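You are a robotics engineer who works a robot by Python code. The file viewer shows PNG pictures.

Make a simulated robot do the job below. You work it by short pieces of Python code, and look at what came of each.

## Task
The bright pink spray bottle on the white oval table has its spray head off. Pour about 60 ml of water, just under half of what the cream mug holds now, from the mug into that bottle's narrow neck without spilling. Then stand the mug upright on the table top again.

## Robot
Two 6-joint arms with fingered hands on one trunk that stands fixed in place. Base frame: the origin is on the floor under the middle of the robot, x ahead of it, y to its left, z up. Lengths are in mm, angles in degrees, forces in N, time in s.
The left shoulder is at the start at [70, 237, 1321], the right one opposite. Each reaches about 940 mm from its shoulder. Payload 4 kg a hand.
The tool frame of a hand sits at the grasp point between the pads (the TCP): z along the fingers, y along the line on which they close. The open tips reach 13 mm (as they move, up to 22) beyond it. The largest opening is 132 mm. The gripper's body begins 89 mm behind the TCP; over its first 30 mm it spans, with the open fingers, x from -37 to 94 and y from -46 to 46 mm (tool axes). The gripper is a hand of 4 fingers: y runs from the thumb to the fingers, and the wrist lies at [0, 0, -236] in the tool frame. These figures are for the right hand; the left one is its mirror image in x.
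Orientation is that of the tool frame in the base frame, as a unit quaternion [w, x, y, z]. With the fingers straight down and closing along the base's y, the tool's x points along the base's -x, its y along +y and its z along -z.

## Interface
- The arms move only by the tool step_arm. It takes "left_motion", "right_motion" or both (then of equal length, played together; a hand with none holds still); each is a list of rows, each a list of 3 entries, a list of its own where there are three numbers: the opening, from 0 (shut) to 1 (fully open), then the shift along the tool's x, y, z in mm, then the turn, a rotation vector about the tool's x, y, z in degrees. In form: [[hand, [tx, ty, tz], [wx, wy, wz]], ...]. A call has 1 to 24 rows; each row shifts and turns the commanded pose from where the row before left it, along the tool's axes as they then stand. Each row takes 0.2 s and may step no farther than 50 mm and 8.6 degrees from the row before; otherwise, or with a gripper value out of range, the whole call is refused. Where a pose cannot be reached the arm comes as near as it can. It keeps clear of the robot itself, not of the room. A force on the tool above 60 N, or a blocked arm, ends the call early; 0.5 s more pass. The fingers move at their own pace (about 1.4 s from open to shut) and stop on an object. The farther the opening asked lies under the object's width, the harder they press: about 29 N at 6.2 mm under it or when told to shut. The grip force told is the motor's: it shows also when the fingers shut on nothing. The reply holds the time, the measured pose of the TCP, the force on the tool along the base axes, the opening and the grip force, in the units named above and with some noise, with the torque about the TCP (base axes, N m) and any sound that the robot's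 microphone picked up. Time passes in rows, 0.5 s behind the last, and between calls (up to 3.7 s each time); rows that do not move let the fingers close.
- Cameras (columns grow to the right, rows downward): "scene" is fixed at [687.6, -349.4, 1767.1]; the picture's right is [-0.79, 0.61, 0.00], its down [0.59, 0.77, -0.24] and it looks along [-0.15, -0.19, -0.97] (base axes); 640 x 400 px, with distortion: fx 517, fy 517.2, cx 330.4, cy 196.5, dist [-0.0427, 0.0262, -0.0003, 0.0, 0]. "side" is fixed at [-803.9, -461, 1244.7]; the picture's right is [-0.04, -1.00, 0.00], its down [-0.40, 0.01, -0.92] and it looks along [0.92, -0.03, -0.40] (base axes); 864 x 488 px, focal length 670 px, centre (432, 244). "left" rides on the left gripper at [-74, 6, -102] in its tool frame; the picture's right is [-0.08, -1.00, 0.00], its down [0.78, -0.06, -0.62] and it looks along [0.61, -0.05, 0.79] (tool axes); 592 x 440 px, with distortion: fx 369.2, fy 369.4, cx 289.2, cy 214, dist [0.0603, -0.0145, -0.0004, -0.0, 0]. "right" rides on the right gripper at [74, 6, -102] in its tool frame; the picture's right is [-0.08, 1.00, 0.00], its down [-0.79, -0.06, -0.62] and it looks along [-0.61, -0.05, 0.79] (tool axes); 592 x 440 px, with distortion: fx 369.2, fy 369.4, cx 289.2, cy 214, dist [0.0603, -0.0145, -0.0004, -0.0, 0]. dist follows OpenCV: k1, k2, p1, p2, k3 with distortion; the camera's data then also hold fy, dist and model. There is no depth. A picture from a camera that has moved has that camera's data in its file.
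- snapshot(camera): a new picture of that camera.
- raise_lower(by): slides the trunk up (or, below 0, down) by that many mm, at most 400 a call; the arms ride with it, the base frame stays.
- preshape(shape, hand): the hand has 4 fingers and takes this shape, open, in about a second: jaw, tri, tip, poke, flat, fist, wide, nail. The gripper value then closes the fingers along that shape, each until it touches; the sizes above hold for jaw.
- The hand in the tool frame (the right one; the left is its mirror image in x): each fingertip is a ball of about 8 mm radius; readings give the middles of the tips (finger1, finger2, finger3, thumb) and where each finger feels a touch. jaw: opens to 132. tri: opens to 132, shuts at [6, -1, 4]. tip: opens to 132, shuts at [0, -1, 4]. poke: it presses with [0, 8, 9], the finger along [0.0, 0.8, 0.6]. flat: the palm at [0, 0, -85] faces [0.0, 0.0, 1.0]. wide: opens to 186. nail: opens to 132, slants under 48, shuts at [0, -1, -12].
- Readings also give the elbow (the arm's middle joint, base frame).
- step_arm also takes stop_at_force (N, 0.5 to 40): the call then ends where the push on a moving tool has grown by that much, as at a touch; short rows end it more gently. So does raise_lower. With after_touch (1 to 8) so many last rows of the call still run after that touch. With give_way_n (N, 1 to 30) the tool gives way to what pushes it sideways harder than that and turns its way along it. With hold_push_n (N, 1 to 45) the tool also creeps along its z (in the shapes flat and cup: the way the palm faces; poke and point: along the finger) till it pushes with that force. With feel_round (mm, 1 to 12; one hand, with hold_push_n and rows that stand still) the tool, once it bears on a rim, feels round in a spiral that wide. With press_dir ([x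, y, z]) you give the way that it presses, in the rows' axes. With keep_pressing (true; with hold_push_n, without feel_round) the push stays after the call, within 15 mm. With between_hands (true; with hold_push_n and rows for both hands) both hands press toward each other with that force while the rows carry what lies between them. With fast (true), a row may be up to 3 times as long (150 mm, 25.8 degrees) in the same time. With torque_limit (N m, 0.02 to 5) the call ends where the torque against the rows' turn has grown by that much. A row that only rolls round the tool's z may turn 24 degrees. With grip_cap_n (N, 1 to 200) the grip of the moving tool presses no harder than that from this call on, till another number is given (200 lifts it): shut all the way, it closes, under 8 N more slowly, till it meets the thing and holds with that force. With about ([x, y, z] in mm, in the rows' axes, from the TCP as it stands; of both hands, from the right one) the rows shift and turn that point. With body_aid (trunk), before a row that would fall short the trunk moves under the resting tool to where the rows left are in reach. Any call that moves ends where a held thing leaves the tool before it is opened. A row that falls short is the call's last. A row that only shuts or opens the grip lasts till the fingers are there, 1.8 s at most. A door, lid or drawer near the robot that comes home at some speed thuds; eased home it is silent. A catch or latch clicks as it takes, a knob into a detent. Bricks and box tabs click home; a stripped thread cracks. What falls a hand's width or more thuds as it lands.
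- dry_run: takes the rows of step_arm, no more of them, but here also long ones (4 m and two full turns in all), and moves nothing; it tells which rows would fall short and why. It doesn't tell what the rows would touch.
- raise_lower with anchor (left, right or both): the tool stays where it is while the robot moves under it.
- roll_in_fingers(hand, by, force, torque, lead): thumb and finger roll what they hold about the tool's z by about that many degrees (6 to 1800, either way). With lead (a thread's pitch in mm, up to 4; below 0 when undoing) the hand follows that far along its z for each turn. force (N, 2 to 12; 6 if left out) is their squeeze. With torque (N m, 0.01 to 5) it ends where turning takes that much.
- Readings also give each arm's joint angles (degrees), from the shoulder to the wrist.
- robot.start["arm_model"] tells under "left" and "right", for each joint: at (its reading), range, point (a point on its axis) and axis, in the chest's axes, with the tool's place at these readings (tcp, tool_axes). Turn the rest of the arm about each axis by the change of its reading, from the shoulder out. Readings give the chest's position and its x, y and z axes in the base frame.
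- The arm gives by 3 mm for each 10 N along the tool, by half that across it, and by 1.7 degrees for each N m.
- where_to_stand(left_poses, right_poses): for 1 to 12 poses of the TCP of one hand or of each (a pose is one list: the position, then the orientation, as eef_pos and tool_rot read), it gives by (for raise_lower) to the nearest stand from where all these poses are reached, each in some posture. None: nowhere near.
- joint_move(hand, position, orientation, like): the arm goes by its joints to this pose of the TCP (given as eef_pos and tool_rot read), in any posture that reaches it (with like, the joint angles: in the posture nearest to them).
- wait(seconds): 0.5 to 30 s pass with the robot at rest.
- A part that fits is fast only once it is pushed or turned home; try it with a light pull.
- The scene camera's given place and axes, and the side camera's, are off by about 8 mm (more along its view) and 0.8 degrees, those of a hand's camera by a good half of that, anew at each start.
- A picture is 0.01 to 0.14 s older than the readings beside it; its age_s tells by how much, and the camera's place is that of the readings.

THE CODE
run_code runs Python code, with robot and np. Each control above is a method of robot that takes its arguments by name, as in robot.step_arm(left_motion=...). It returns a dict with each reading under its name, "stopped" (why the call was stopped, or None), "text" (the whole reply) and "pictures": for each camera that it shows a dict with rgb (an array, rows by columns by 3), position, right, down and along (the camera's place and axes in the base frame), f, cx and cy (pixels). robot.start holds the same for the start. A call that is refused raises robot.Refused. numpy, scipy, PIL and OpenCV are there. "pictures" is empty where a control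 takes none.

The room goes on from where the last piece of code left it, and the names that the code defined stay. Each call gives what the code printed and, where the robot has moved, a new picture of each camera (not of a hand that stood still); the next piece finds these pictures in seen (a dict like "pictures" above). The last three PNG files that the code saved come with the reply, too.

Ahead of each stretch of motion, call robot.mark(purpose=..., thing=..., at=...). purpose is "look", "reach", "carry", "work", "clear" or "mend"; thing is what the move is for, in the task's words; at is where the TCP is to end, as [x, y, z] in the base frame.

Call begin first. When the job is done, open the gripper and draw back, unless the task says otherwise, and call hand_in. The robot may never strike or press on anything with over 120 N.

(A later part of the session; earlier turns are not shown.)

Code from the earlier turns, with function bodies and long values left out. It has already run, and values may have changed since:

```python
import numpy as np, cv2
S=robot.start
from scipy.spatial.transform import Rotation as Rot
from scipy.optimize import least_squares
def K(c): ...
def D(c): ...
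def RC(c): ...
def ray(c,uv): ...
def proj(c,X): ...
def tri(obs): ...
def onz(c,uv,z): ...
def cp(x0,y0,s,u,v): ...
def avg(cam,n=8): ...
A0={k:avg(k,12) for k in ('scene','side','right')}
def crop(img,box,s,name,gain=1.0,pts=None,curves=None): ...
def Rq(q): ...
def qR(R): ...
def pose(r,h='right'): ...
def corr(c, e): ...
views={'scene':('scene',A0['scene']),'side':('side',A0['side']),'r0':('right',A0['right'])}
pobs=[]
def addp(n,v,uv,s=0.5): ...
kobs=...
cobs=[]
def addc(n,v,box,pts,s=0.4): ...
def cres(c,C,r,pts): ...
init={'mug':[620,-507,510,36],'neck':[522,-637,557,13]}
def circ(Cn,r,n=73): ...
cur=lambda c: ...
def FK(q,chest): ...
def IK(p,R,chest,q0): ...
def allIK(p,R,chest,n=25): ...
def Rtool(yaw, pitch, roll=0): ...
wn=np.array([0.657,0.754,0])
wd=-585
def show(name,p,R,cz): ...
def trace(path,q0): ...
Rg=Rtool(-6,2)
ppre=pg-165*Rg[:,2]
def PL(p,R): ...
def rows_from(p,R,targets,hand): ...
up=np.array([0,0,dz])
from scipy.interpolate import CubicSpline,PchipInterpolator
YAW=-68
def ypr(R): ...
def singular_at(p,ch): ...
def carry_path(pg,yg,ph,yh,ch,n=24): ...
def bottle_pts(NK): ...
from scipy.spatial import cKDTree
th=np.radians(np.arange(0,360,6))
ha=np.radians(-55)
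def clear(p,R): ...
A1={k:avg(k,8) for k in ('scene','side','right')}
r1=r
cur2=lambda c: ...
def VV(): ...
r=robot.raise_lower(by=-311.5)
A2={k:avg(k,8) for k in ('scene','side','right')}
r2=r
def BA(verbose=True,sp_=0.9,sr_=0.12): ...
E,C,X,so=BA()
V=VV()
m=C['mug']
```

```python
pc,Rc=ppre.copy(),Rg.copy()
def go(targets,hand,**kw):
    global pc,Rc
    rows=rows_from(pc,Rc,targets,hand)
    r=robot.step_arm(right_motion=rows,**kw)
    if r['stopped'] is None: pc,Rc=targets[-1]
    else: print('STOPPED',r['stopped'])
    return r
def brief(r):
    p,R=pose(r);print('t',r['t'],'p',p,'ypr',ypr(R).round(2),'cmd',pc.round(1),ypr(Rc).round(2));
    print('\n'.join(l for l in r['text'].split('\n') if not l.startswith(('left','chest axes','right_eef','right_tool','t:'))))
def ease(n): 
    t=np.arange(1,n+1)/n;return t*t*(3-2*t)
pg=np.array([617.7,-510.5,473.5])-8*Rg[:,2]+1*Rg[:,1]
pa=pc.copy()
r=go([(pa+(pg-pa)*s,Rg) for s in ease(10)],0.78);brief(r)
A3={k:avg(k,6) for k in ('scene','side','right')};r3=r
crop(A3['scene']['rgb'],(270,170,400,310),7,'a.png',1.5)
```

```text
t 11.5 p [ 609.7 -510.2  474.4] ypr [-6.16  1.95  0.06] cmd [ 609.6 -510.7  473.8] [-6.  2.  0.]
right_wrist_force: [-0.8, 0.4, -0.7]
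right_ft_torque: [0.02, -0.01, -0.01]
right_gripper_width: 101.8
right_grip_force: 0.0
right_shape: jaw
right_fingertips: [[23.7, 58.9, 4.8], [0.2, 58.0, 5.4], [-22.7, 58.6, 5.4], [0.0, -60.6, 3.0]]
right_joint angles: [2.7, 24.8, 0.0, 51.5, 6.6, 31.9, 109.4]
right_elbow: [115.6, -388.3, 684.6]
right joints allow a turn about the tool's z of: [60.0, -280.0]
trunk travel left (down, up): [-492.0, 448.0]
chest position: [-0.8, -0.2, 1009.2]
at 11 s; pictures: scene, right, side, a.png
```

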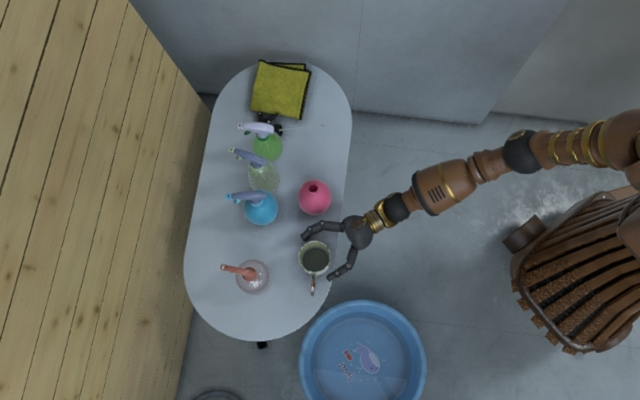

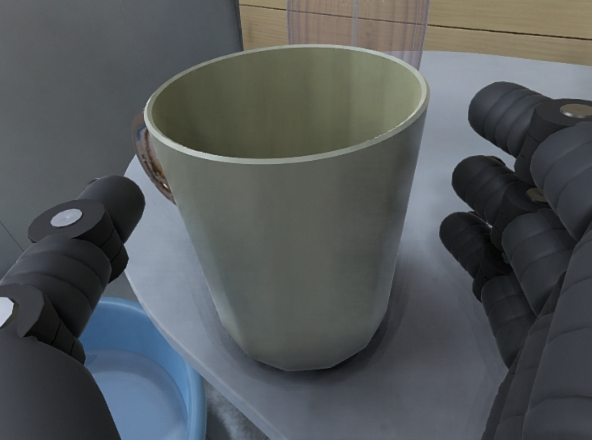

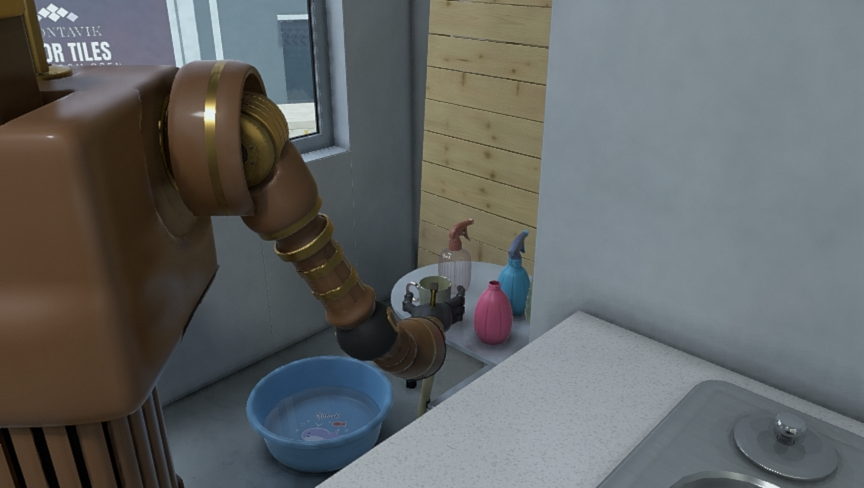

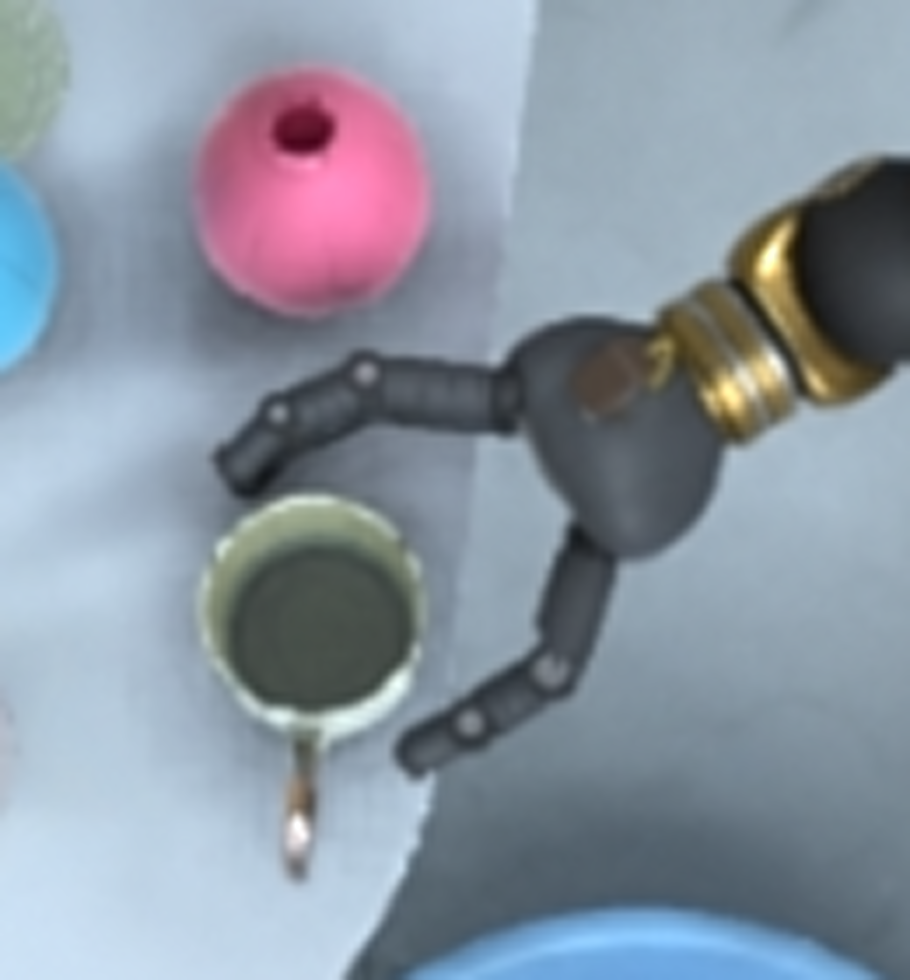

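```python
from scipy.ndimage import map_coordinates,gaussian_filter
views['r3']=('right',A3['right']);V=VV();m=C['mug']
b=crop(A3['right']['rgb'],(135,30,445,180),4,'a.png',1.3,curves=[proj(V['r3'],circ(m[:3],m[3]))])
b=crop(A3['right']['rgb'],(135,30,445,180),4,'b.png',1.3)
```

```text
at 11 s; pictures: a.png, b.png
```

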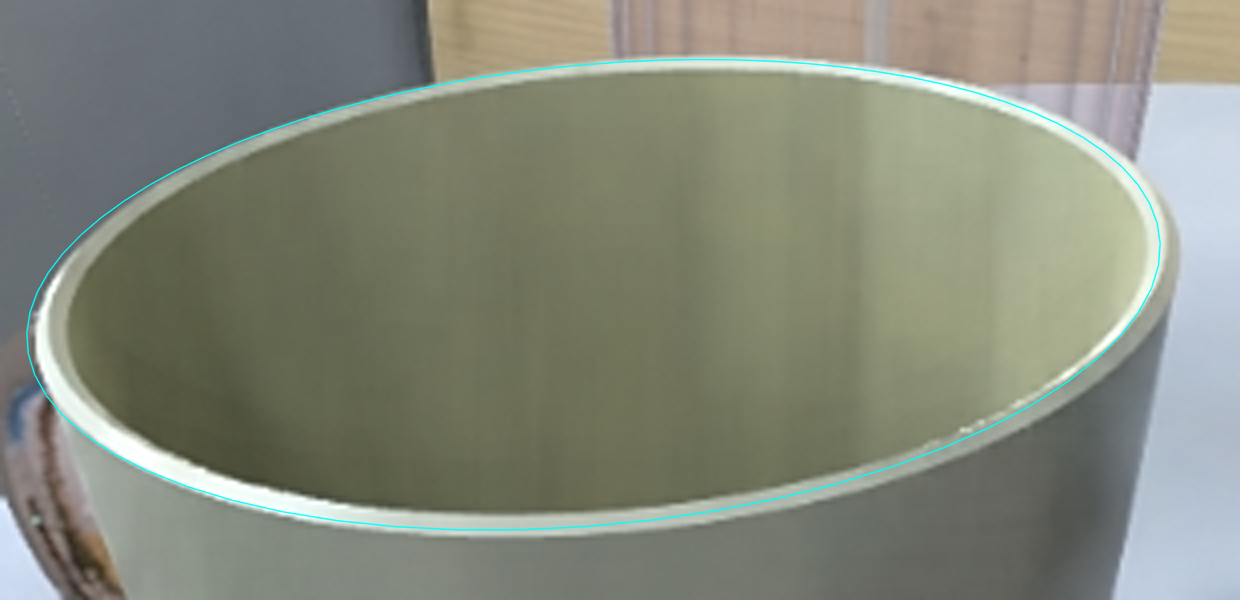

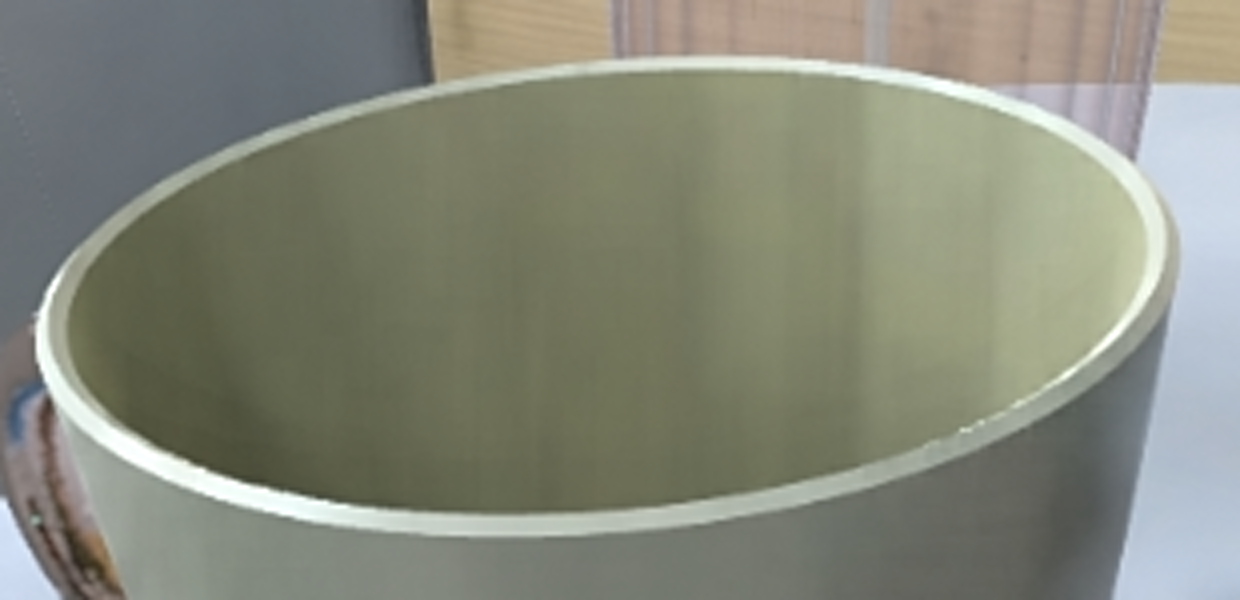

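```python
addc('mug','r3',(135,30,4),[(50,340),(1163,245),(700,63),(500,524),(200,484),(900,462),(250,146),(1030,108),(1100,355),(110,232)],0.4)
E,C,X,so=BA()
p,R=pose(r3);print('mug in tool',R.T@(C['mug'][:3]-p))
```

```text
chi2 59.96612829686349 91 max 3.2996273099285034 65 168
scene [-6.81 -3.32 -4.63  0.3   0.11 -0.1 ] [3.55 3.27 3.76 0.17 0.19 0.17]
side [ 2.59 -0.35 -2.36 -0.39 -0.37 -0.2 ] [3.18 3.4  4.67 0.14 0.13 0.18]
right [-0.85 -0.84  3.43 -0.32 -0.11 -0.05] [0.78 0.76 1.91 0.08 0.1  0.14]
v_r0 [-0.09  0.    0.37 -0.07 -0.06 -0.  ] [0.85 0.86 0.79 0.11 0.11 0.1 ]
v_r1 [ 1.02 -0.41  0.12  0.04  0.14 -0.05] [0.7  0.72 0.73 0.09 0.09 0.1 ]
v_r2 [-0.62  0.16  0.2  -0.02  0.02 -0.07] [0.68 0.73 0.8  0.1  0.1  0.1 ]
v_r3 [-0.41  0.15 -0.52 -0.   -0.12  0.11] [0.62 0.63 0.74 0.09 0.11 0.11]
mug [ 618.5 -510.8  507.7   38.2] [1.6 0.7 1.6 0.2]
neck [ 522.1 -640.1  556.1   12.1] [1.6 0.8 1.8 0.1]
mug in tool [33.61735463 -0.42343658  7.68415764]
at 11 s; pictures: none, as the robot has not moved
```

```python
pa=pc.copy();pg=pa+6*Rg[:,2]
robot.mark(purpose='reach',thing='cream mug',at=[float(v) for v in pg.round(0)])
r=go([(pa+3*Rg[:,2],Rg),(pg,Rg),(pg,Rg),(pg,Rg),(pg,Rg),(pg,Rg)],[0.74,0.68,0.62,0.57,0.5,0.5]);brief(r)
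A4={k:avg(k,6) for k in ('scene','side','right')};r4=r
crop(A4['scene']['rgb'],(270,170,400,310),7,'a.png',1.5)
```

```text
t 14.5 p [ 614.5 -512.6  472.6] ypr [-6.    1.95  0.06] cmd [ 615.6 -511.3  473.6] [-6.  2.  0.]
right_wrist_force: [-0.5, 0.0, 0.4]
right_mean force: [0.05, 0.04, 0.15]
right_ft_torque: [0.0, -0.03, 0.03]
right_gripper_width: 69.1
right_grip_force: 15.3
right_shape: jaw
right_fingertips: [[23.4, 44.5, 5.6], [0.3, 43.1, 5.3], [-22.5, 42.1, 5.2], [-0.1, -43.6, 2.7]]
right_touch: [[23.6, 37.5, 4.4], [0.1, 36.0, 5.1], [-23.3, 37.7, 4.6], [-0.5, -37.8, 4.0]]
right_joint angles: [4.1, 24.5, 0.0, 49.9, 5.5, 32.2, 110.0]
right_elbow: [122.7, -386.1, 686.3]
right joints allow a turn about the tool's z of: [60.0, -280.0]
trunk travel left (down, up): [-492.0, 448.0]
chest position: [-0.8, -0.2, 1009.2]
at 14 s; pictures: scene, right, side, a.png
```

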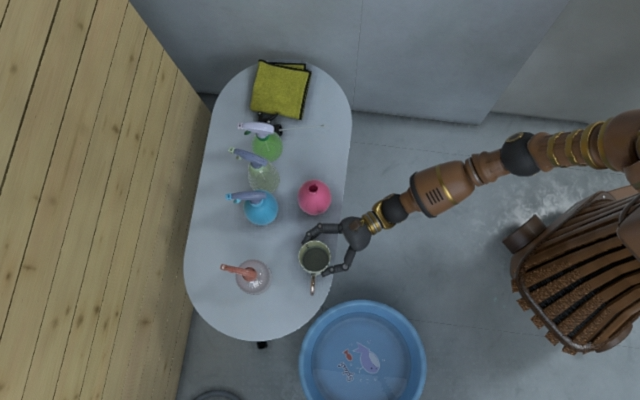

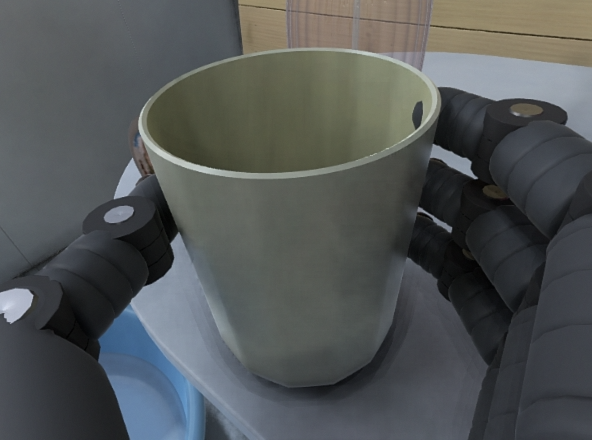

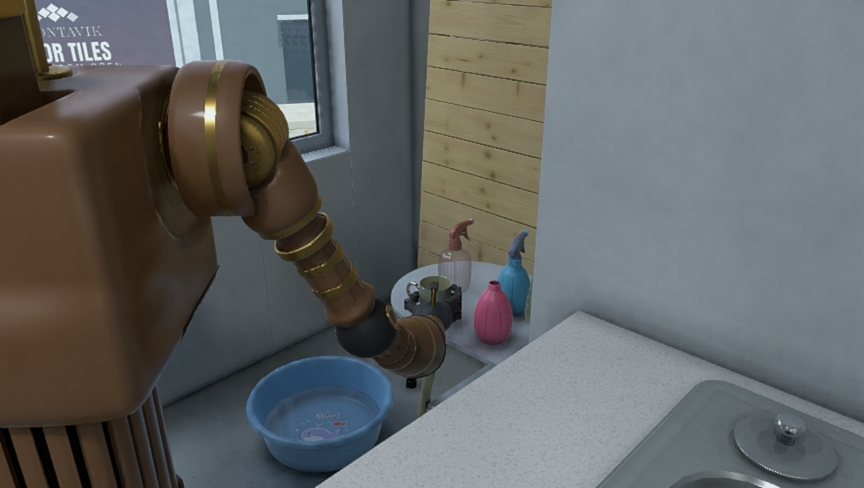

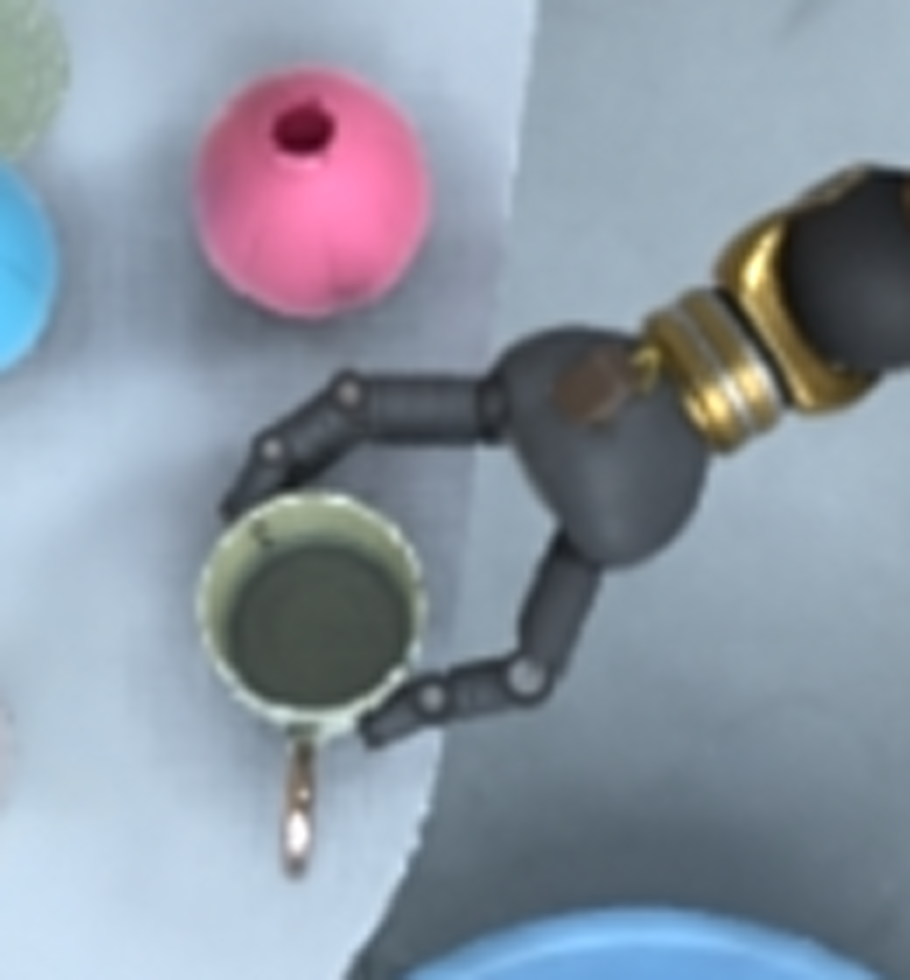

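```python
ch=np.array(r['chest position']);NK=C['neck'][:3].copy();BT=cKDTree(bottle_pts(NK))
mugT=np.array([[x,39*np.sin(a),2+39*np.cos(a)] for x in np.arange(-61,34.1,3) for a in th])
handT=np.array([[2+28*np.sin(a),(62+27*np.cos(a))*np.sin(ha),2+(62+27*np.cos(a))*np.cos(ha)] for a in th])
fingT=np.array([[x,s*y,z] for x,s in ((23,1),(0,1),(-23,1),(0,-1)) for y,z in ((44,5),(50,-15),(55,-30),(55,-45),(40,-70))])
lipT=np.array([35.5,-0.5,39.])
def lip_pose(pit,back,above,yaw=None,side=0):
    yaw=YAW if yaw is None else yaw
    d=np.array([np.cos(np.radians(yaw)),np.sin(np.radians(yaw)),0]);l=np.array([-d[1],d[0],0])
    R=Rtool(yaw,pit);return NK-back*d+side*l+[0,0,above]-R@lipT,R
pb,Rb=lip_pose(38,60,62,yaw=-62)
pl,Rl=pg+[-8,0,82],Rtool(-5,5)
qa,e1=IK(pl,Rl,ch,[0,26,0,60,8,27,109]);qb,e2=IK(pb,Rb,ch,[0,40,0,100,0,-80,160]);print(qa.round(0),qb.round(0),e1,e2)
for t in np.linspace(0,1,11):
    p,R,pts=FK(qa*(1-t)+qb*t,ch);print(p.round(0),ypr(R).round(0),clear(p,R),round(pts[3]@wn-wd))
```

```text
[ -7.  33.   0.  77.  24.  13. 100.] [-10.  36.   0. 116. -14. -87. 164.] 5.441582800369652e-13 2.0876425287324974e-13
[ 608. -511.  556.] [-5.  5.  0.] {'mug': np.float64(72.4), 'handle': 155, 'fing': 46, 'low': 77, 'tilt': 5} 300
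[ 611. -498.  545.] [-4. 12.  3.] {'mug': np.float64(82.9), 'handle': 164, 'fing': 56, 'low': 63, 'tilt': 12} 298
[ 609. -490.  537.] [-5. 19.  5.] {'mug': np.float64(88.1), 'handle': 167, 'fing': 62, 'low': 51, 'tilt': 19} 295
[ 603. -487.  531.] [-7. 25.  6.] {'mug': np.float64(88.9), 'handle': 165, 'fing': 65, 'low': 45, 'tilt': 25} 293
[ 593. -488.  530.] [-11.  30.   6.] {'mug': np.float64(86.2), 'handle': 158, 'fing': 64, 'low': 42, 'tilt': 31} 291
[ 580. -493.  533.] [-17.  35.   6.] {'mug': np.float64(80.6), 'handle': 146, 'fing': 64, 'low': 45, 'tilt': 35} 289
[ 564. -502.  540.] [-25.  38.   4.] {'mug': np.float64(71.7), 'handle': 131, 'fing': 59, 'low': 53, 'tilt': 38} 287
[ 545. -512.  553.] [-33.  40.   2.] {'mug': np.float64(64.0), 'handle': 116, 'fing': 56, 'low': 66, 'tilt': 40} 285
[ 523. -523.  570.] [-43.  40.   1.] {'mug': np.float64(58.7), 'handle': 102, 'fing': 57, 'low': 83, 'tilt': 40} 283
[ 497. -533.  590.] [-53.  40.  -0.] {'mug': np.float64(57.8), 'handle': 93, 'fing': 74, 'low': 103, 'tilt': 40} 281
[ 469. -541.  614.] [-62.  38.   0.] {'mug': np.float64(73.2), 'handle': 85, 'fing': 107, 'low': 127, 'tilt': 38} 279
at 14 s; pictures: none, as the robot has not moved
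```

```python
pb,Rb=lip_pose(39,52,55,yaw=YAW)
pl,Rl=pg+[-14,0,86],Rtool(-3.5,7.5)
qa,e1=IK(pl,Rl,ch,[0,26,0,60,8,27,109]);qb,e2=IK(pb,Rb,ch,[0,40,0,100,0,-80,160]);print(qa.round(0),qb.round(0),e1,e2)
for t in np.linspace(0,1,9):
    p,R,pts=FK(qa*(1-t)+qb*t,ch);print(p.round(0),ypr(R).round(0),clear(p,R))
robot.mark(purpose='carry',thing='cream mug',at=[float(v) for v in pb.round(0)])
T=[(pg,Rg)]+[(pg+np.array([-14*s*s,0,86*s]),Rtool(-6+2.5*s*s,2+5.5*s*s)) for s in ease(8)]
print(robot.dry_run(right_motion=rows_from(pc,Rc,T,0.44))['text'][:40])
r=go(T,0.44);brief(r)
A5={k:avg(k,6) for k in ('side','right')};r5=r
```

```text
[ -9.  35.   0.  80.  22.  10. 104.] [ -4.  31.   0. 111. -18. -90. 162.] 3.352845691540011e-13 3.483516690648794e-13
[ 602. -511.  560.] [-4.  7.  0.] {'mug': np.float64(68.8), 'handle': 153, 'fing': 46, 'low': 80, 'tilt': 7}
[ 607. -498.  544.] [-4. 16.  3.] {'mug': np.float64(80.1), 'handle': 161, 'fing': 56, 'low': 60, 'tilt': 16}
[ 606. -492.  534.] [-7. 24.  5.] {'mug': np.float64(84.1), 'handle': 162, 'fing': 61, 'low': 47, 'tilt': 24}
[ 599. -494.  529.] [-13.  30.   5.] {'mug': np.float64(82.0), 'handle': 155, 'fing': 61, 'low': 42, 'tilt': 31}
[ 586. -501.  532.] [-21.  35.   4.] {'mug': np.float64(75.6), 'handle': 141, 'fing': 60, 'low': 45, 'tilt': 36}
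[ 568. -512.  542.] [-31.  39.   3.] {'mug': np.float64(64.6), 'handle': 122, 'fing': 53, 'low': 55, 'tilt': 39}
[ 545. -524.  559.] [-43.  41.   1.] {'mug': np.float64(55.6), 'handle': 104, 'fing': 51, 'low': 72, 'tilt': 41}
[ 517. -536.  582.] [-56.  40.  -0.] {'mug': np.float64(49.3), 'handle': 89, 'fing': 61, 'low': 95, 'tilt': 40}
[ 482. -543.  608.] [-68.  39.  -0.] {'mug': np.float64(62.9), 'handle': 77, 'fing': 97, 'low': 121, 'tilt': 39}
every row is in reach
right fingertips a
t 16.6 p [ 601.5 -511.8  559.5] ypr [-3.57  7.54  0.09] cmd [ 601.6 -511.3  559.6] [-3.5  7.5  0. ]
right_wrist_force: [-0.4, -0.1, -3.0]
right_ft_torque: [-0.02, 0.02, -0.01]
right_gripper_width: 68.5
right_grip_force: 28.4
right_shape: jaw
right_fingertips: [[22.5, 42.9, 4.8], [0.3, 43.1, 5.3], [-22.5, 42.1, 5.2], [-0.1, -43.6, 2.7]]
right_touch: [[22.9, 38.0, 5.0], [0.3, 37.4, 5.2], [-23.2, 36.9, 4.5], [0.7, -38.1, 4.0]]
right_joint angles: [-9.5, 35.6, 0.0, 80.1, 23.6, 10.2, 102.9]
right_elbow: [55.1, -447.0, 715.8]
right joints allow a turn about the tool's z of: [70.0, -280.0]
trunk travel left (down, up): [-492.0, 448.0]
chest position: [-0.6, -0.3, 1009.2]
at 17 s; pictures: scene, right, side
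```

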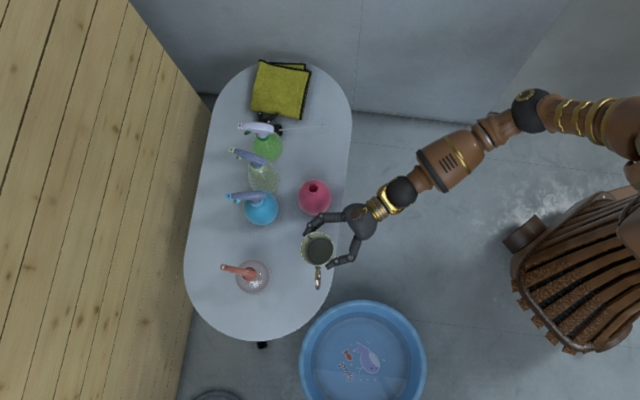

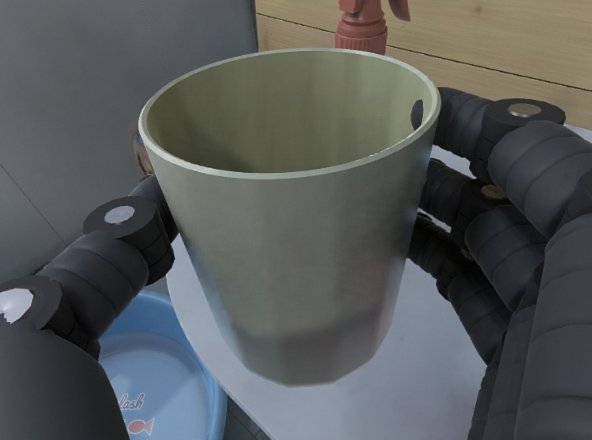

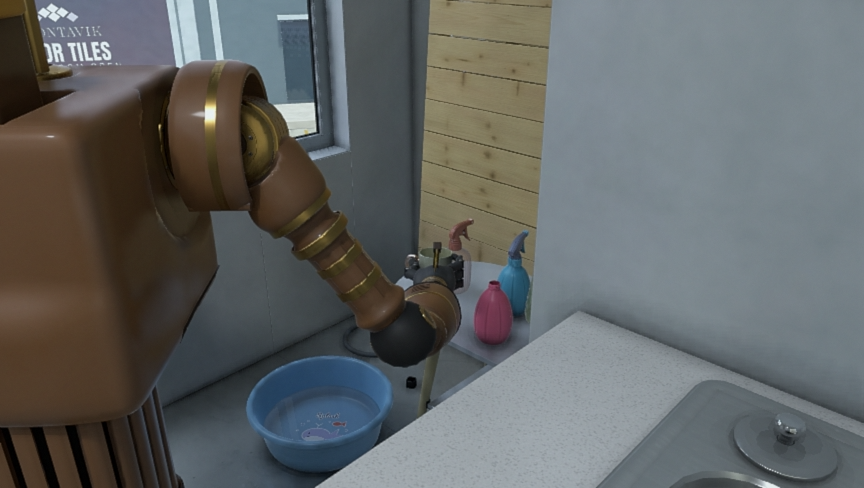

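```python
r=robot.joint_move(hand='right',position=[float(v) for v in pb],orientation=qR(Rb),like=[float(v) for v in qb])
pc,Rc=pb.copy(),Rb.copy();brief(r)
A6={k:avg(k,8) for k in ('scene','side','right')};r6=r
views['r6']=('right',A6['right']);V=VV()
crop(A6['right']['rgb'],(130,0,450,200),4,'a.png',1.3,curves=[proj(V['r6'],circ(NK,12.1))])
crop(A6['side']['rgb'],(410,200,540,350),7,'b.png',1.5)
```

```text
Traceback (most recent call last):
  File "code30", line 2, in <module>
    r=robot.joint_move(hand='right',position=[float(v) for v in pb],orientation=qR(Rb),like=[float(v) for v in qb])
Refused: it found no way there; nothing moved
at 17 s; pictures: scene, side
```

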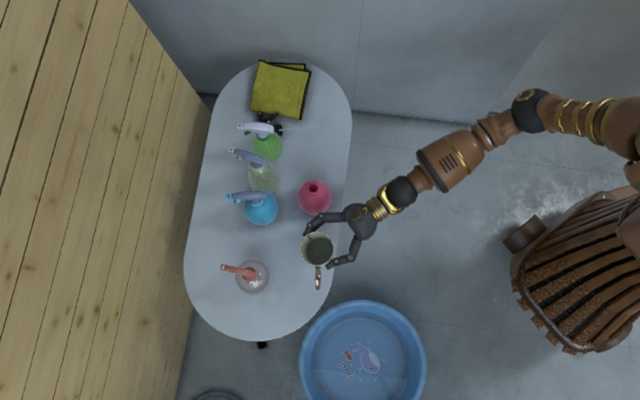

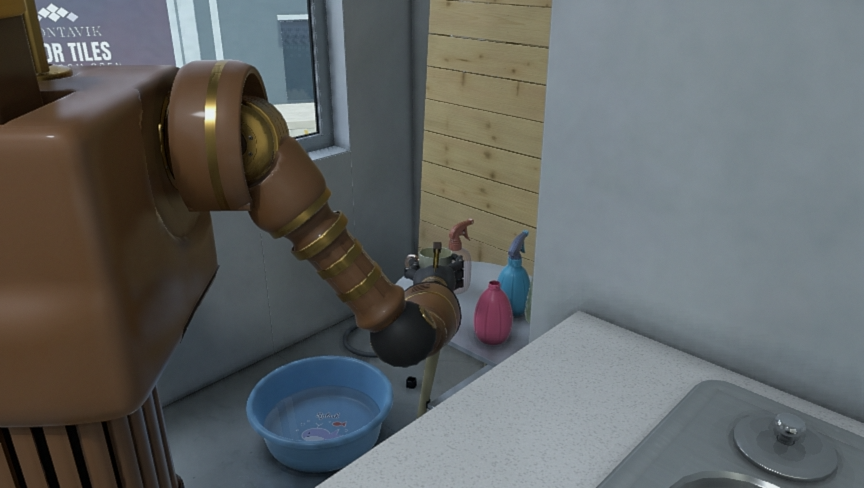

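```python
qn=np.array(r5['right_joint angles']);pf,Rf,_=FK(qn,ch);print(pf,ypr(Rf),qa.round(2))
qm,_=IK(np.array([562,-516,606.]),Rtool(-16,25),ch,[-17,48,0,104,-4,-30,147]);print(qm.round(1))
qm2,_=IK(np.array([512,-530,618.]),Rtool(-44,35),ch,[-12,44,0,113,-5,-70,157]);print(qm2.round(1))
js=CubicSpline([0,0.38,0.72,1],np.array([qa,qm,qm2,qb]),bc_type='natural')
ts_=np.linspace(0,1,1001);t0=ts_[np.abs(js(ts_)[:,5]).argmin()];print('cross',t0,js(t0).round(1))
def tlist(n=17):
    s=ease(n);s=0.5*s+0.5*np.arange(1,n+1)/n;return s
tl=np.r_[0.02,t0-0.036,t0+0.036,np.linspace(t0+0.036,0.93,13)[1:],0.97,0.993,1]
def mk(off):
    T=[]
    for t in tl:
        p,R,_=FK(js(t),ch);w=np.exp(-((t-t0)/0.12)**2)*min(1,t/(t0-0.036))
        T.append((p,Rot.from_euler('z',off*w,degrees=True).as_matrix()@R))
    return T
T=mk(0)
for t,(p,R),row in zip(tl,T,rows_from(pc,Rc,T,0.44)):print(round(t,3),js(t).round(0),p.round(0),ypr(R).round(1),round(np.linalg.norm(row[2]),1),clear(p,R)['mug'])
for off in (-1.5,-1,-0.6,-0.3,0,0.3,0.6,1,1.5):
    print(off,robot.dry_run(right_motion=rows_from(pc,Rc,mk(off),0.44))['text'][:150].replace('\n',' '))
```

```text
[ 600.04822459 -512.58391939  559.54640837] [-3.65052034  7.5485679   0.00083508] [ -9.22  35.4    0.    79.93  22.11  10.18 104.15]
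[-18.4  48.1   0.  105.8  -8.  -31.7 151.5]
[-13.   41.2   0.  115.3  -9.  -70.2 156.7]
cross 0.096 [-12.5  39.9   0.   87.2  12.4  -0.  118.9]
0.02 [-10.  36.   0.  81.  20.   8. 107.] [ 600. -509.  561.] [-2.8  9.   0.3] 1.7 69.4
0.06 [-11.  38.   0.  84.  16.   4. 113.] [ 596. -506.  563.] [-2.  12.1  0.7] 3.1 69.7
0.132 [-14.  41.   0.  90.   9.  -4. 124.] [ 588. -505.  568.] [-2.3 17.   1. ] 4.9 68.7
0.198 [-15.  44.   0.  95.   3. -11. 133.] [ 581. -506.  576.] [-4.4 20.5  0.9] 4.1 67.1
0.265 [-17.  46.   0.  99.  -2. -18. 141.] [ 574. -509.  586.] [-7.9 22.9  0.4] 4.1 66.6
0.332 [-18.  48.   0. 103.  -6. -26. 148.] [ 567. -513.  598.] [-12.4  24.3   0.1] 4.5 66.7
0.398 [-18.  48.   0. 107.  -9. -34. 153.] [ 560. -517.  609.] [-17.4  25.3   0. ] 5.1 68.1
0.464 [-18.  48.   0. 110. -10. -42. 155.] [ 552. -521.  617.] [-22.8  26.5   0.2] 5.6 69.9
0.531 [-17.  47.   0. 112. -10. -50. 156.] [ 542. -524.  621.] [-28.4  28.2   0.4] 5.9 71.4
0.598 [-16.  45.   0. 114.  -9. -58. 157.] [ 531. -527.  622.] [-33.9  30.5   0.4] 6.0 73.1
0.664 [-15.  43.   0. 115.  -9. -65. 157.] [ 520. -528.  620.] [-39.4  33.    0.2] 6.0 75.7
0.73 [-13.  41.   0. 115.  -9. -71. 157.] [ 511. -530.  618.] [-44.9  35.3  -0. ] 5.8 74.3
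0.797 [-11.  38.   0. 115. -10. -77. 158.] [ 502. -534.  615.] [-50.5  36.9  -0.3] 5.7 71.0
0.864 [ -9.  36.   0. 114. -12. -82. 159.] [ 495. -538.  613.] [-56.2  37.9  -0.3] 5.8 67.3
0.93 [ -6.  33.   0. 113. -15. -86. 160.] [ 489. -541.  610.] [-62.   38.5  -0.2] 5.9 64.2
0.97 [ -5.  32.   0. 112. -17. -88. 161.] [ 485. -543.  609.] [-65.4  38.8  -0.1] 3.5 63.2
0.993 [ -4.  31.   0. 111. -18. -90. 162.] [ 483. -543.  608.] [-67.4  39.   -0. ] 2.0 62.9
1.0 [ -4.  31.   0. 111. -18. -90. 162.] [ 482. -543.  608.] [-68.  39.  -0.] 0.6 62.9
-1.5 right hand would fall short: row 3, 4, 5, 6, 7, 8 (row 3: the arm can't take that pose from this posture; short by 9.0 mm and 4.0 degrees; another pos
-1 right hand would fall short: row 3, 4, 5, 6, 7, 8, 9, 10 (row 3: the arm can't take that pose from this posture; short by 8.0 mm and 4.0 degrees; anot
-0.6 right hand would fall short: row 3, 4, 5, 6, 7, 8, 9, 10, 11 (row 3: the arm can't take that pose from this posture; short by 8.0 mm and 4.0 degrees; 
-0.3 right hand would fall short: row 3, 4, 5, 6, 7, 8, 9, 10 (row 3: the arm can't take that pose from this posture; short by 7.0 mm and 3.0 degrees; anot
0 right hand would fall short: row 3, 4, 5, 6, 7, 8, 9, 10, 11, 12, 13, 14 (row 3: the arm can't take that pose from this posture; short by 6.0 mm and 3
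0.3 every row is in reach right fingertips at the last pose, as now bent (base frame): [[449.0, -576.0, 622.0], [444.0, -563.0, 605.0], [439.0, -549.0, 58
0.6 every row is in reach right fingertips at the last pose, as now bent (base frame): [[449.0, -576.0, 622.0], [444.0, -563.0, 605.0], [439.0, -549.0, 58
1 every row is in reach right fingertips at the last pose, as now bent (base frame): [[449.0, -576.0, 622.0], [444.0, -563.0, 605.0], [439.0, -549.0, 58
1.5 right hand would fall short: row 3 (row 3: the arm can't take that pose from this posture; short by 4.0 mm and 2.0 degrees; another posture of the arm
at 17 s; pictures: scene, side
```

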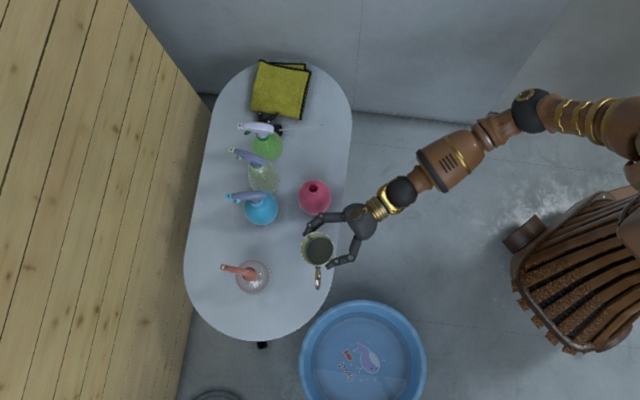

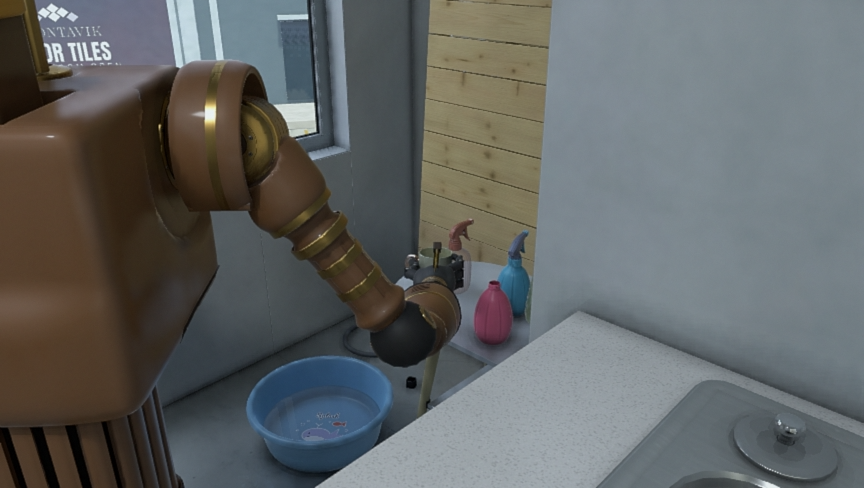

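```python
for a,b in ((0.058,0.058),(0.03,0.085),(0.085,0.03),(0.036,0.036)):
    tl=np.r_[([0.015] if a<0.07 else []),t0-a,np.linspace(t0+b,0.93,13),0.97,0.993,1]
    def mk(off):
        T=[]
        for t in tl:
            p,R,_=FK(js(t),ch);w=np.exp(-((t-t0)/0.15)**2)*min(1,t/0.04)
            T.append((p,Rot.from_euler('z',off*w,degrees=True).as_matrix()@R))
        return T
    mx=max(np.linalg.norm(x[2]) for x in rows_from(pc,Rc,mk(0.7),0.44))
    print(a,b,round(mx,1),[(off,robot.dry_run(right_motion=rows_from(pc,Rc,mk(off),0.44))['text'].startswith('every')) for off in (-0.6,-0.3,0,0.3,0.6,0.9,1.2,1.5,1.8,2.2)])
```

```text
0.058 0.058 7.9 [(-0.6, False), (-0.3, False), (0, False), (0.3, False), (0.6, False), (0.9, True), (1.2, True), (1.5, True), (1.8, True), (2.2, False)]
0.03 0.085 7.5 [(-0.6, False), (-0.3, False), (0, True), (0.3, True), (0.6, True), (0.9, True), (1.2, True), (1.5, True), (1.8, True), (2.2, False)]
0.085 0.03 8.4 [(-0.6, False), (-0.3, False), (0, False), (0.3, False), (0.6, True), (0.9, True), (1.2, True), (1.5, True), (1.8, False), (2.2, False)]
0.036 0.036 6.0 [(-0.6, False), (-0.3, False), (0, False), (0.3, True), (0.6, True), (0.9, True), (1.2, False), (1.5, False), (1.8, False), (2.2, False)]
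at 17 s; pictures: scene, side
```

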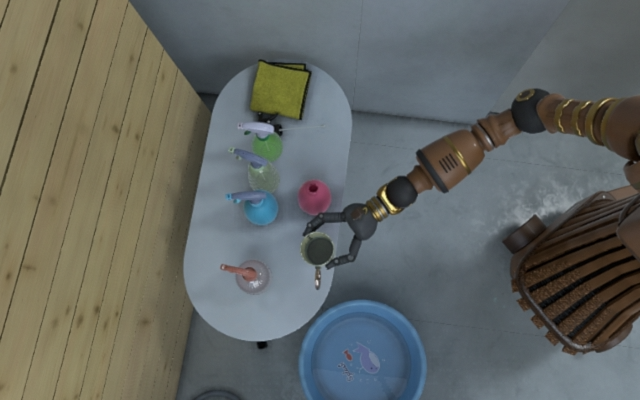

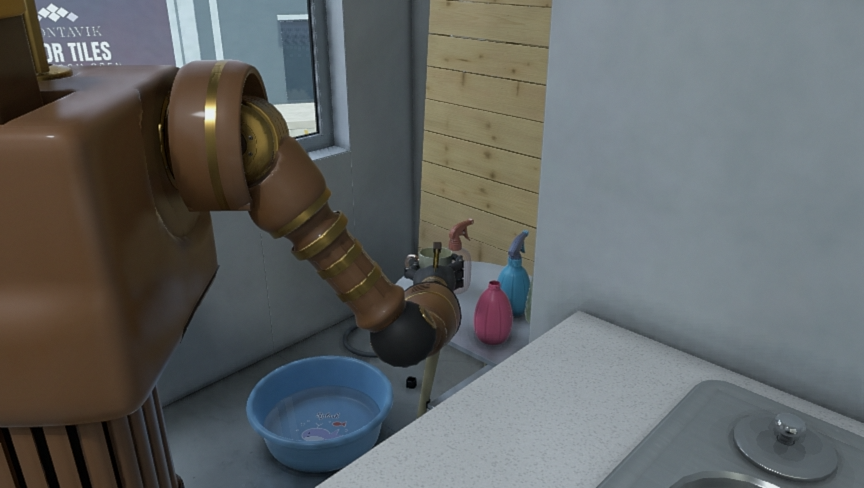

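```python
a,b=0.03,0.085
tl=np.r_[0.02,t0-a,np.linspace(t0+b,0.93,13),0.97,0.993,1]
T=mk(0.95);T[-1]=(pb,Rb)
d=robot.dry_run(right_motion=rows_from(pc,Rc,T,0.44))['text'];print(d[:30])
assert d.startswith('every')
r=go(T,0.44);brief(r)
A6={k:avg(k,8) for k in ('scene','side','right')};r6=r
views['r6']=('right',A6['right']);V=VV()
crop(A6['right']['rgb'],(130,0,450,200),4,'a.png',1.3,curves=[proj(V['r6'],circ(NK,12.1))])
crop(A6['side']['rgb'],(410,200,540,350),7,'b.png',1.5)
```

```text
every row is in reach
right fi
t 20.5 p [ 482.2 -543.2  606.2] ypr [-68.13  38.96   0.09] cmd [ 482.5 -543.3  608. ] [-68.  39.  -0.]
right_wrist_force: [-1.0, 0.1, -2.7]
right_ft_torque: [-0.04, 0.0, 0.01]
right_gripper_width: 68.5
right_grip_force: 28.8
right_shape: jaw
right_fingertips: [[22.5, 42.9, 4.8], [0.3, 43.1, 5.3], [-22.5, 42.1, 5.2], [-0.1, -43.6, 2.7]]
right_touch: [[23.4, 37.7, 5.3], [0.3, 37.1, 5.7], [-21.8, 36.6, 5.8], [-0.2, -37.4, 3.8]]
right_joint angles: [-4.3, 30.9, 0.0, 111.0, -17.9, -90.3, 162.6]
right_elbow: [75.2, -418.3, 700.6]
right joints allow a turn about the tool's z of: [10.0, -330.0]
trunk travel left (down, up): [-492.0, 448.0]
chest position: [-0.7, -0.4, 1009.2]
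at 20 s; pictures: scene, right, side, a.png, b.png
```

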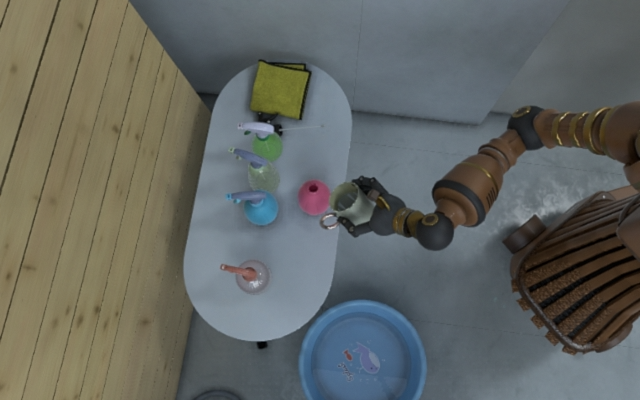

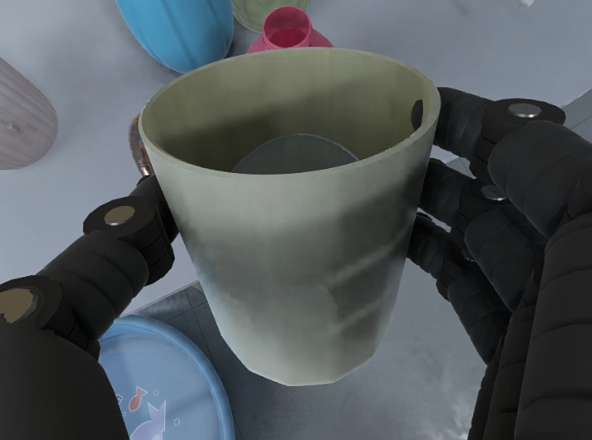

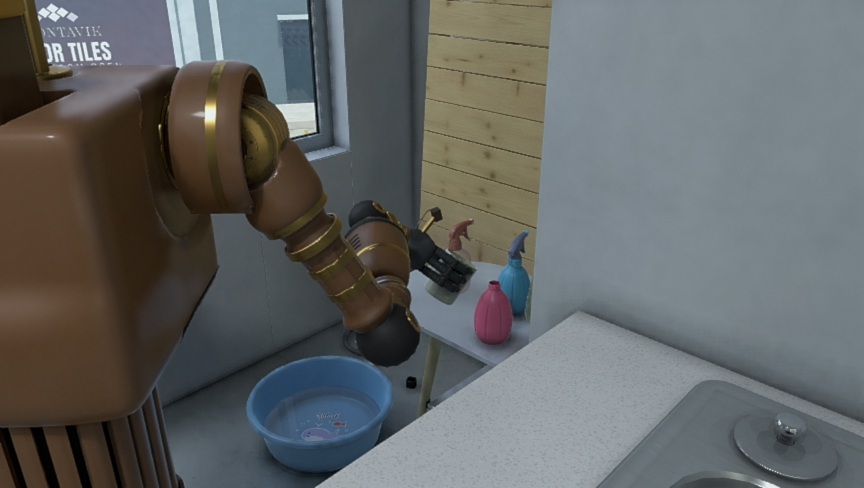

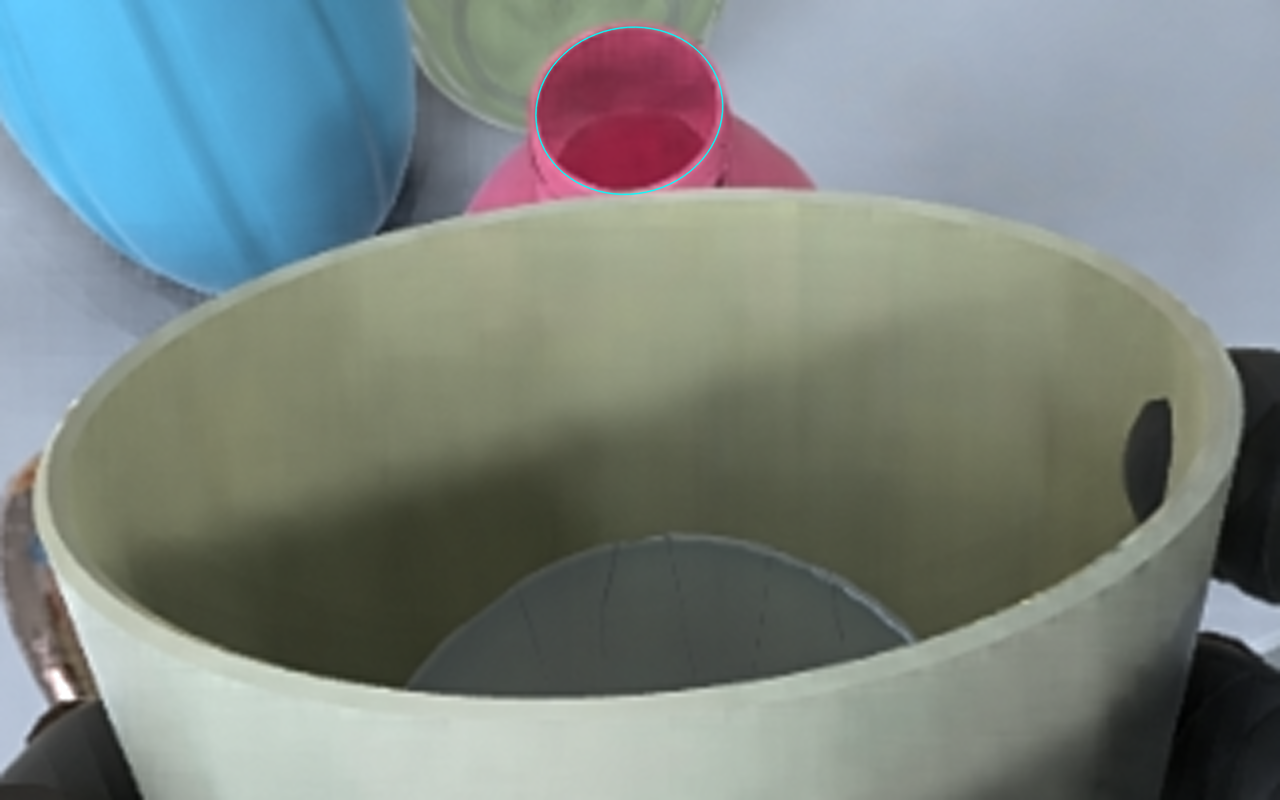

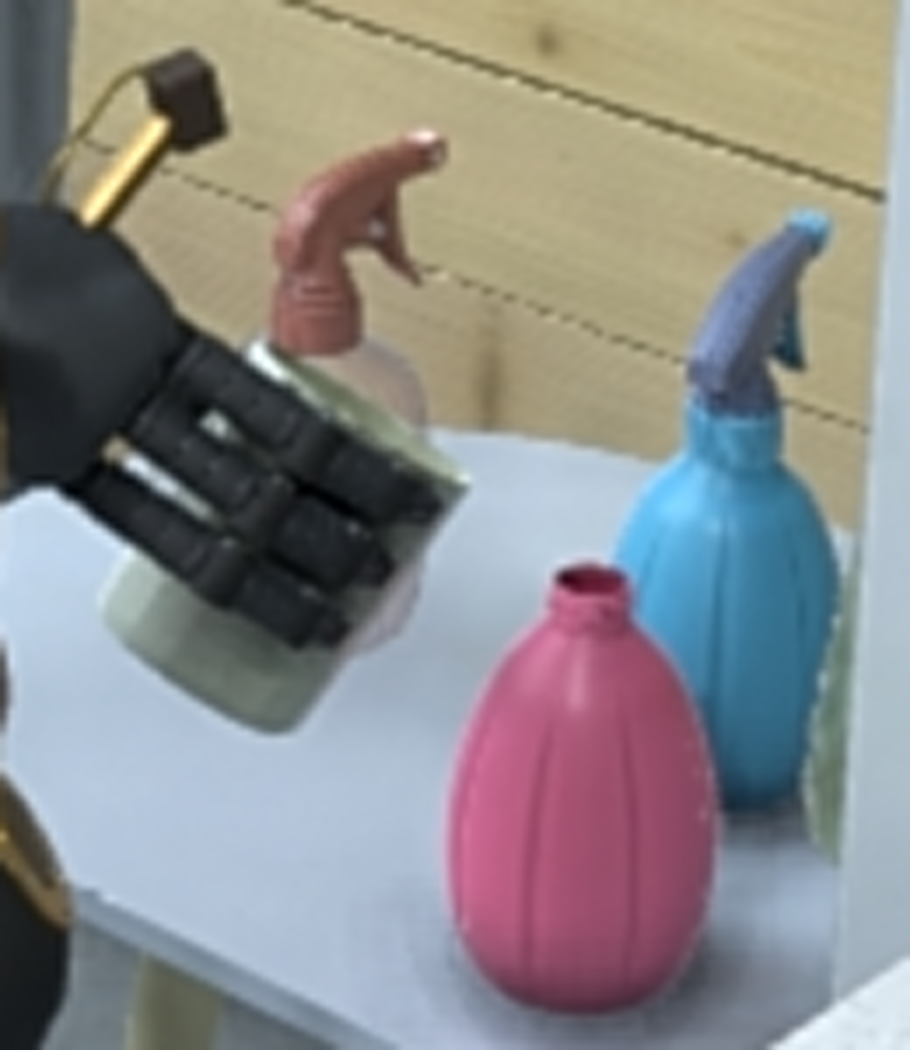

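```python
Rs=[];ps=[]
for nm,A,rr in (('r0',A0,S),('r1',A1,r1),('r2',A2,r2),('r3',A3,r3),('r4',A4,r4),('r5',A5,r5),('r6',A6,r6)):
    p,R=pose(rr);c=A['right'];ps.append(R.T@(c['position']-p));Rs.append(RC(c)@R);print(nm,ps[-1].round(1))
pcam=np.mean(ps,0);Rcam=Rot.from_matrix(Rs).mean().as_matrix();print(pcam,Rcam.round(4))
def tcp_from_cam(c,pcam=pcam):
    R=RC(c).T@Rcam;return np.array(c['position'])-R@pcam,R
for nm,A,cmd in (('r1',A1,ppre+up),('r2',A2,ppre),('r3',A3,pg-6*Rg[:,2]),('r4',A4,pg),('r5',A5,pl),('r6',A6,pb)):
    p,R=tcp_from_cam(A['right']);print(nm,(p-cmd).round(1),ypr(R).round(2))
crop(A6['right']['rgb'],(255,0,320,60),16,'a.png',1.3,curves=[proj(V['r6'],circ(NK,12.1))])
crop(A5['right']['rgb'],(130,35,450,190),4,'b.png',1.3)
crop(A6['right']['rgb'],(215,115,375,185),8,'c.png',1.8)
```

```text
r0 [  73.2    5.9 -100.3]
r1 [  72.3    3.4 -101.6]
r2 [  73.2    5.4 -101.8]
r3 [  72.4    6.2 -100.6]
r4 [ 72.9   5.4 -99.4]
r5 [  72.1    5.9 -100.4]
r6 [  72.9    5.5 -101.9]
[  72.70646672    5.38757327 -100.86715274] [[-0.0771  0.997   0.0017]
 [-0.785  -0.0597 -0.6166]
 [-0.6146 -0.0489  0.7873]]
r1 [-0.1  2.  -1. ] [-6.02  1.71 -0.1 ]
r2 [ 0.4 -0.4  0.6] [-5.98  1.98 -0.  ]
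r3 [ 0.1 -0.1  0.2] [-6.02  2.    0.04]
r4 [ 0.3 -1.6 -0.9] [-6.11  2.    0.07]
r5 [ 0.4 -1.1 -0.5] [-3.59  7.42  0.12]
r6 [-0.7  0.8 -1.1] [-68.09  39.04   0.07]
at 20 s; pictures: a.png, b.png, c.png
```

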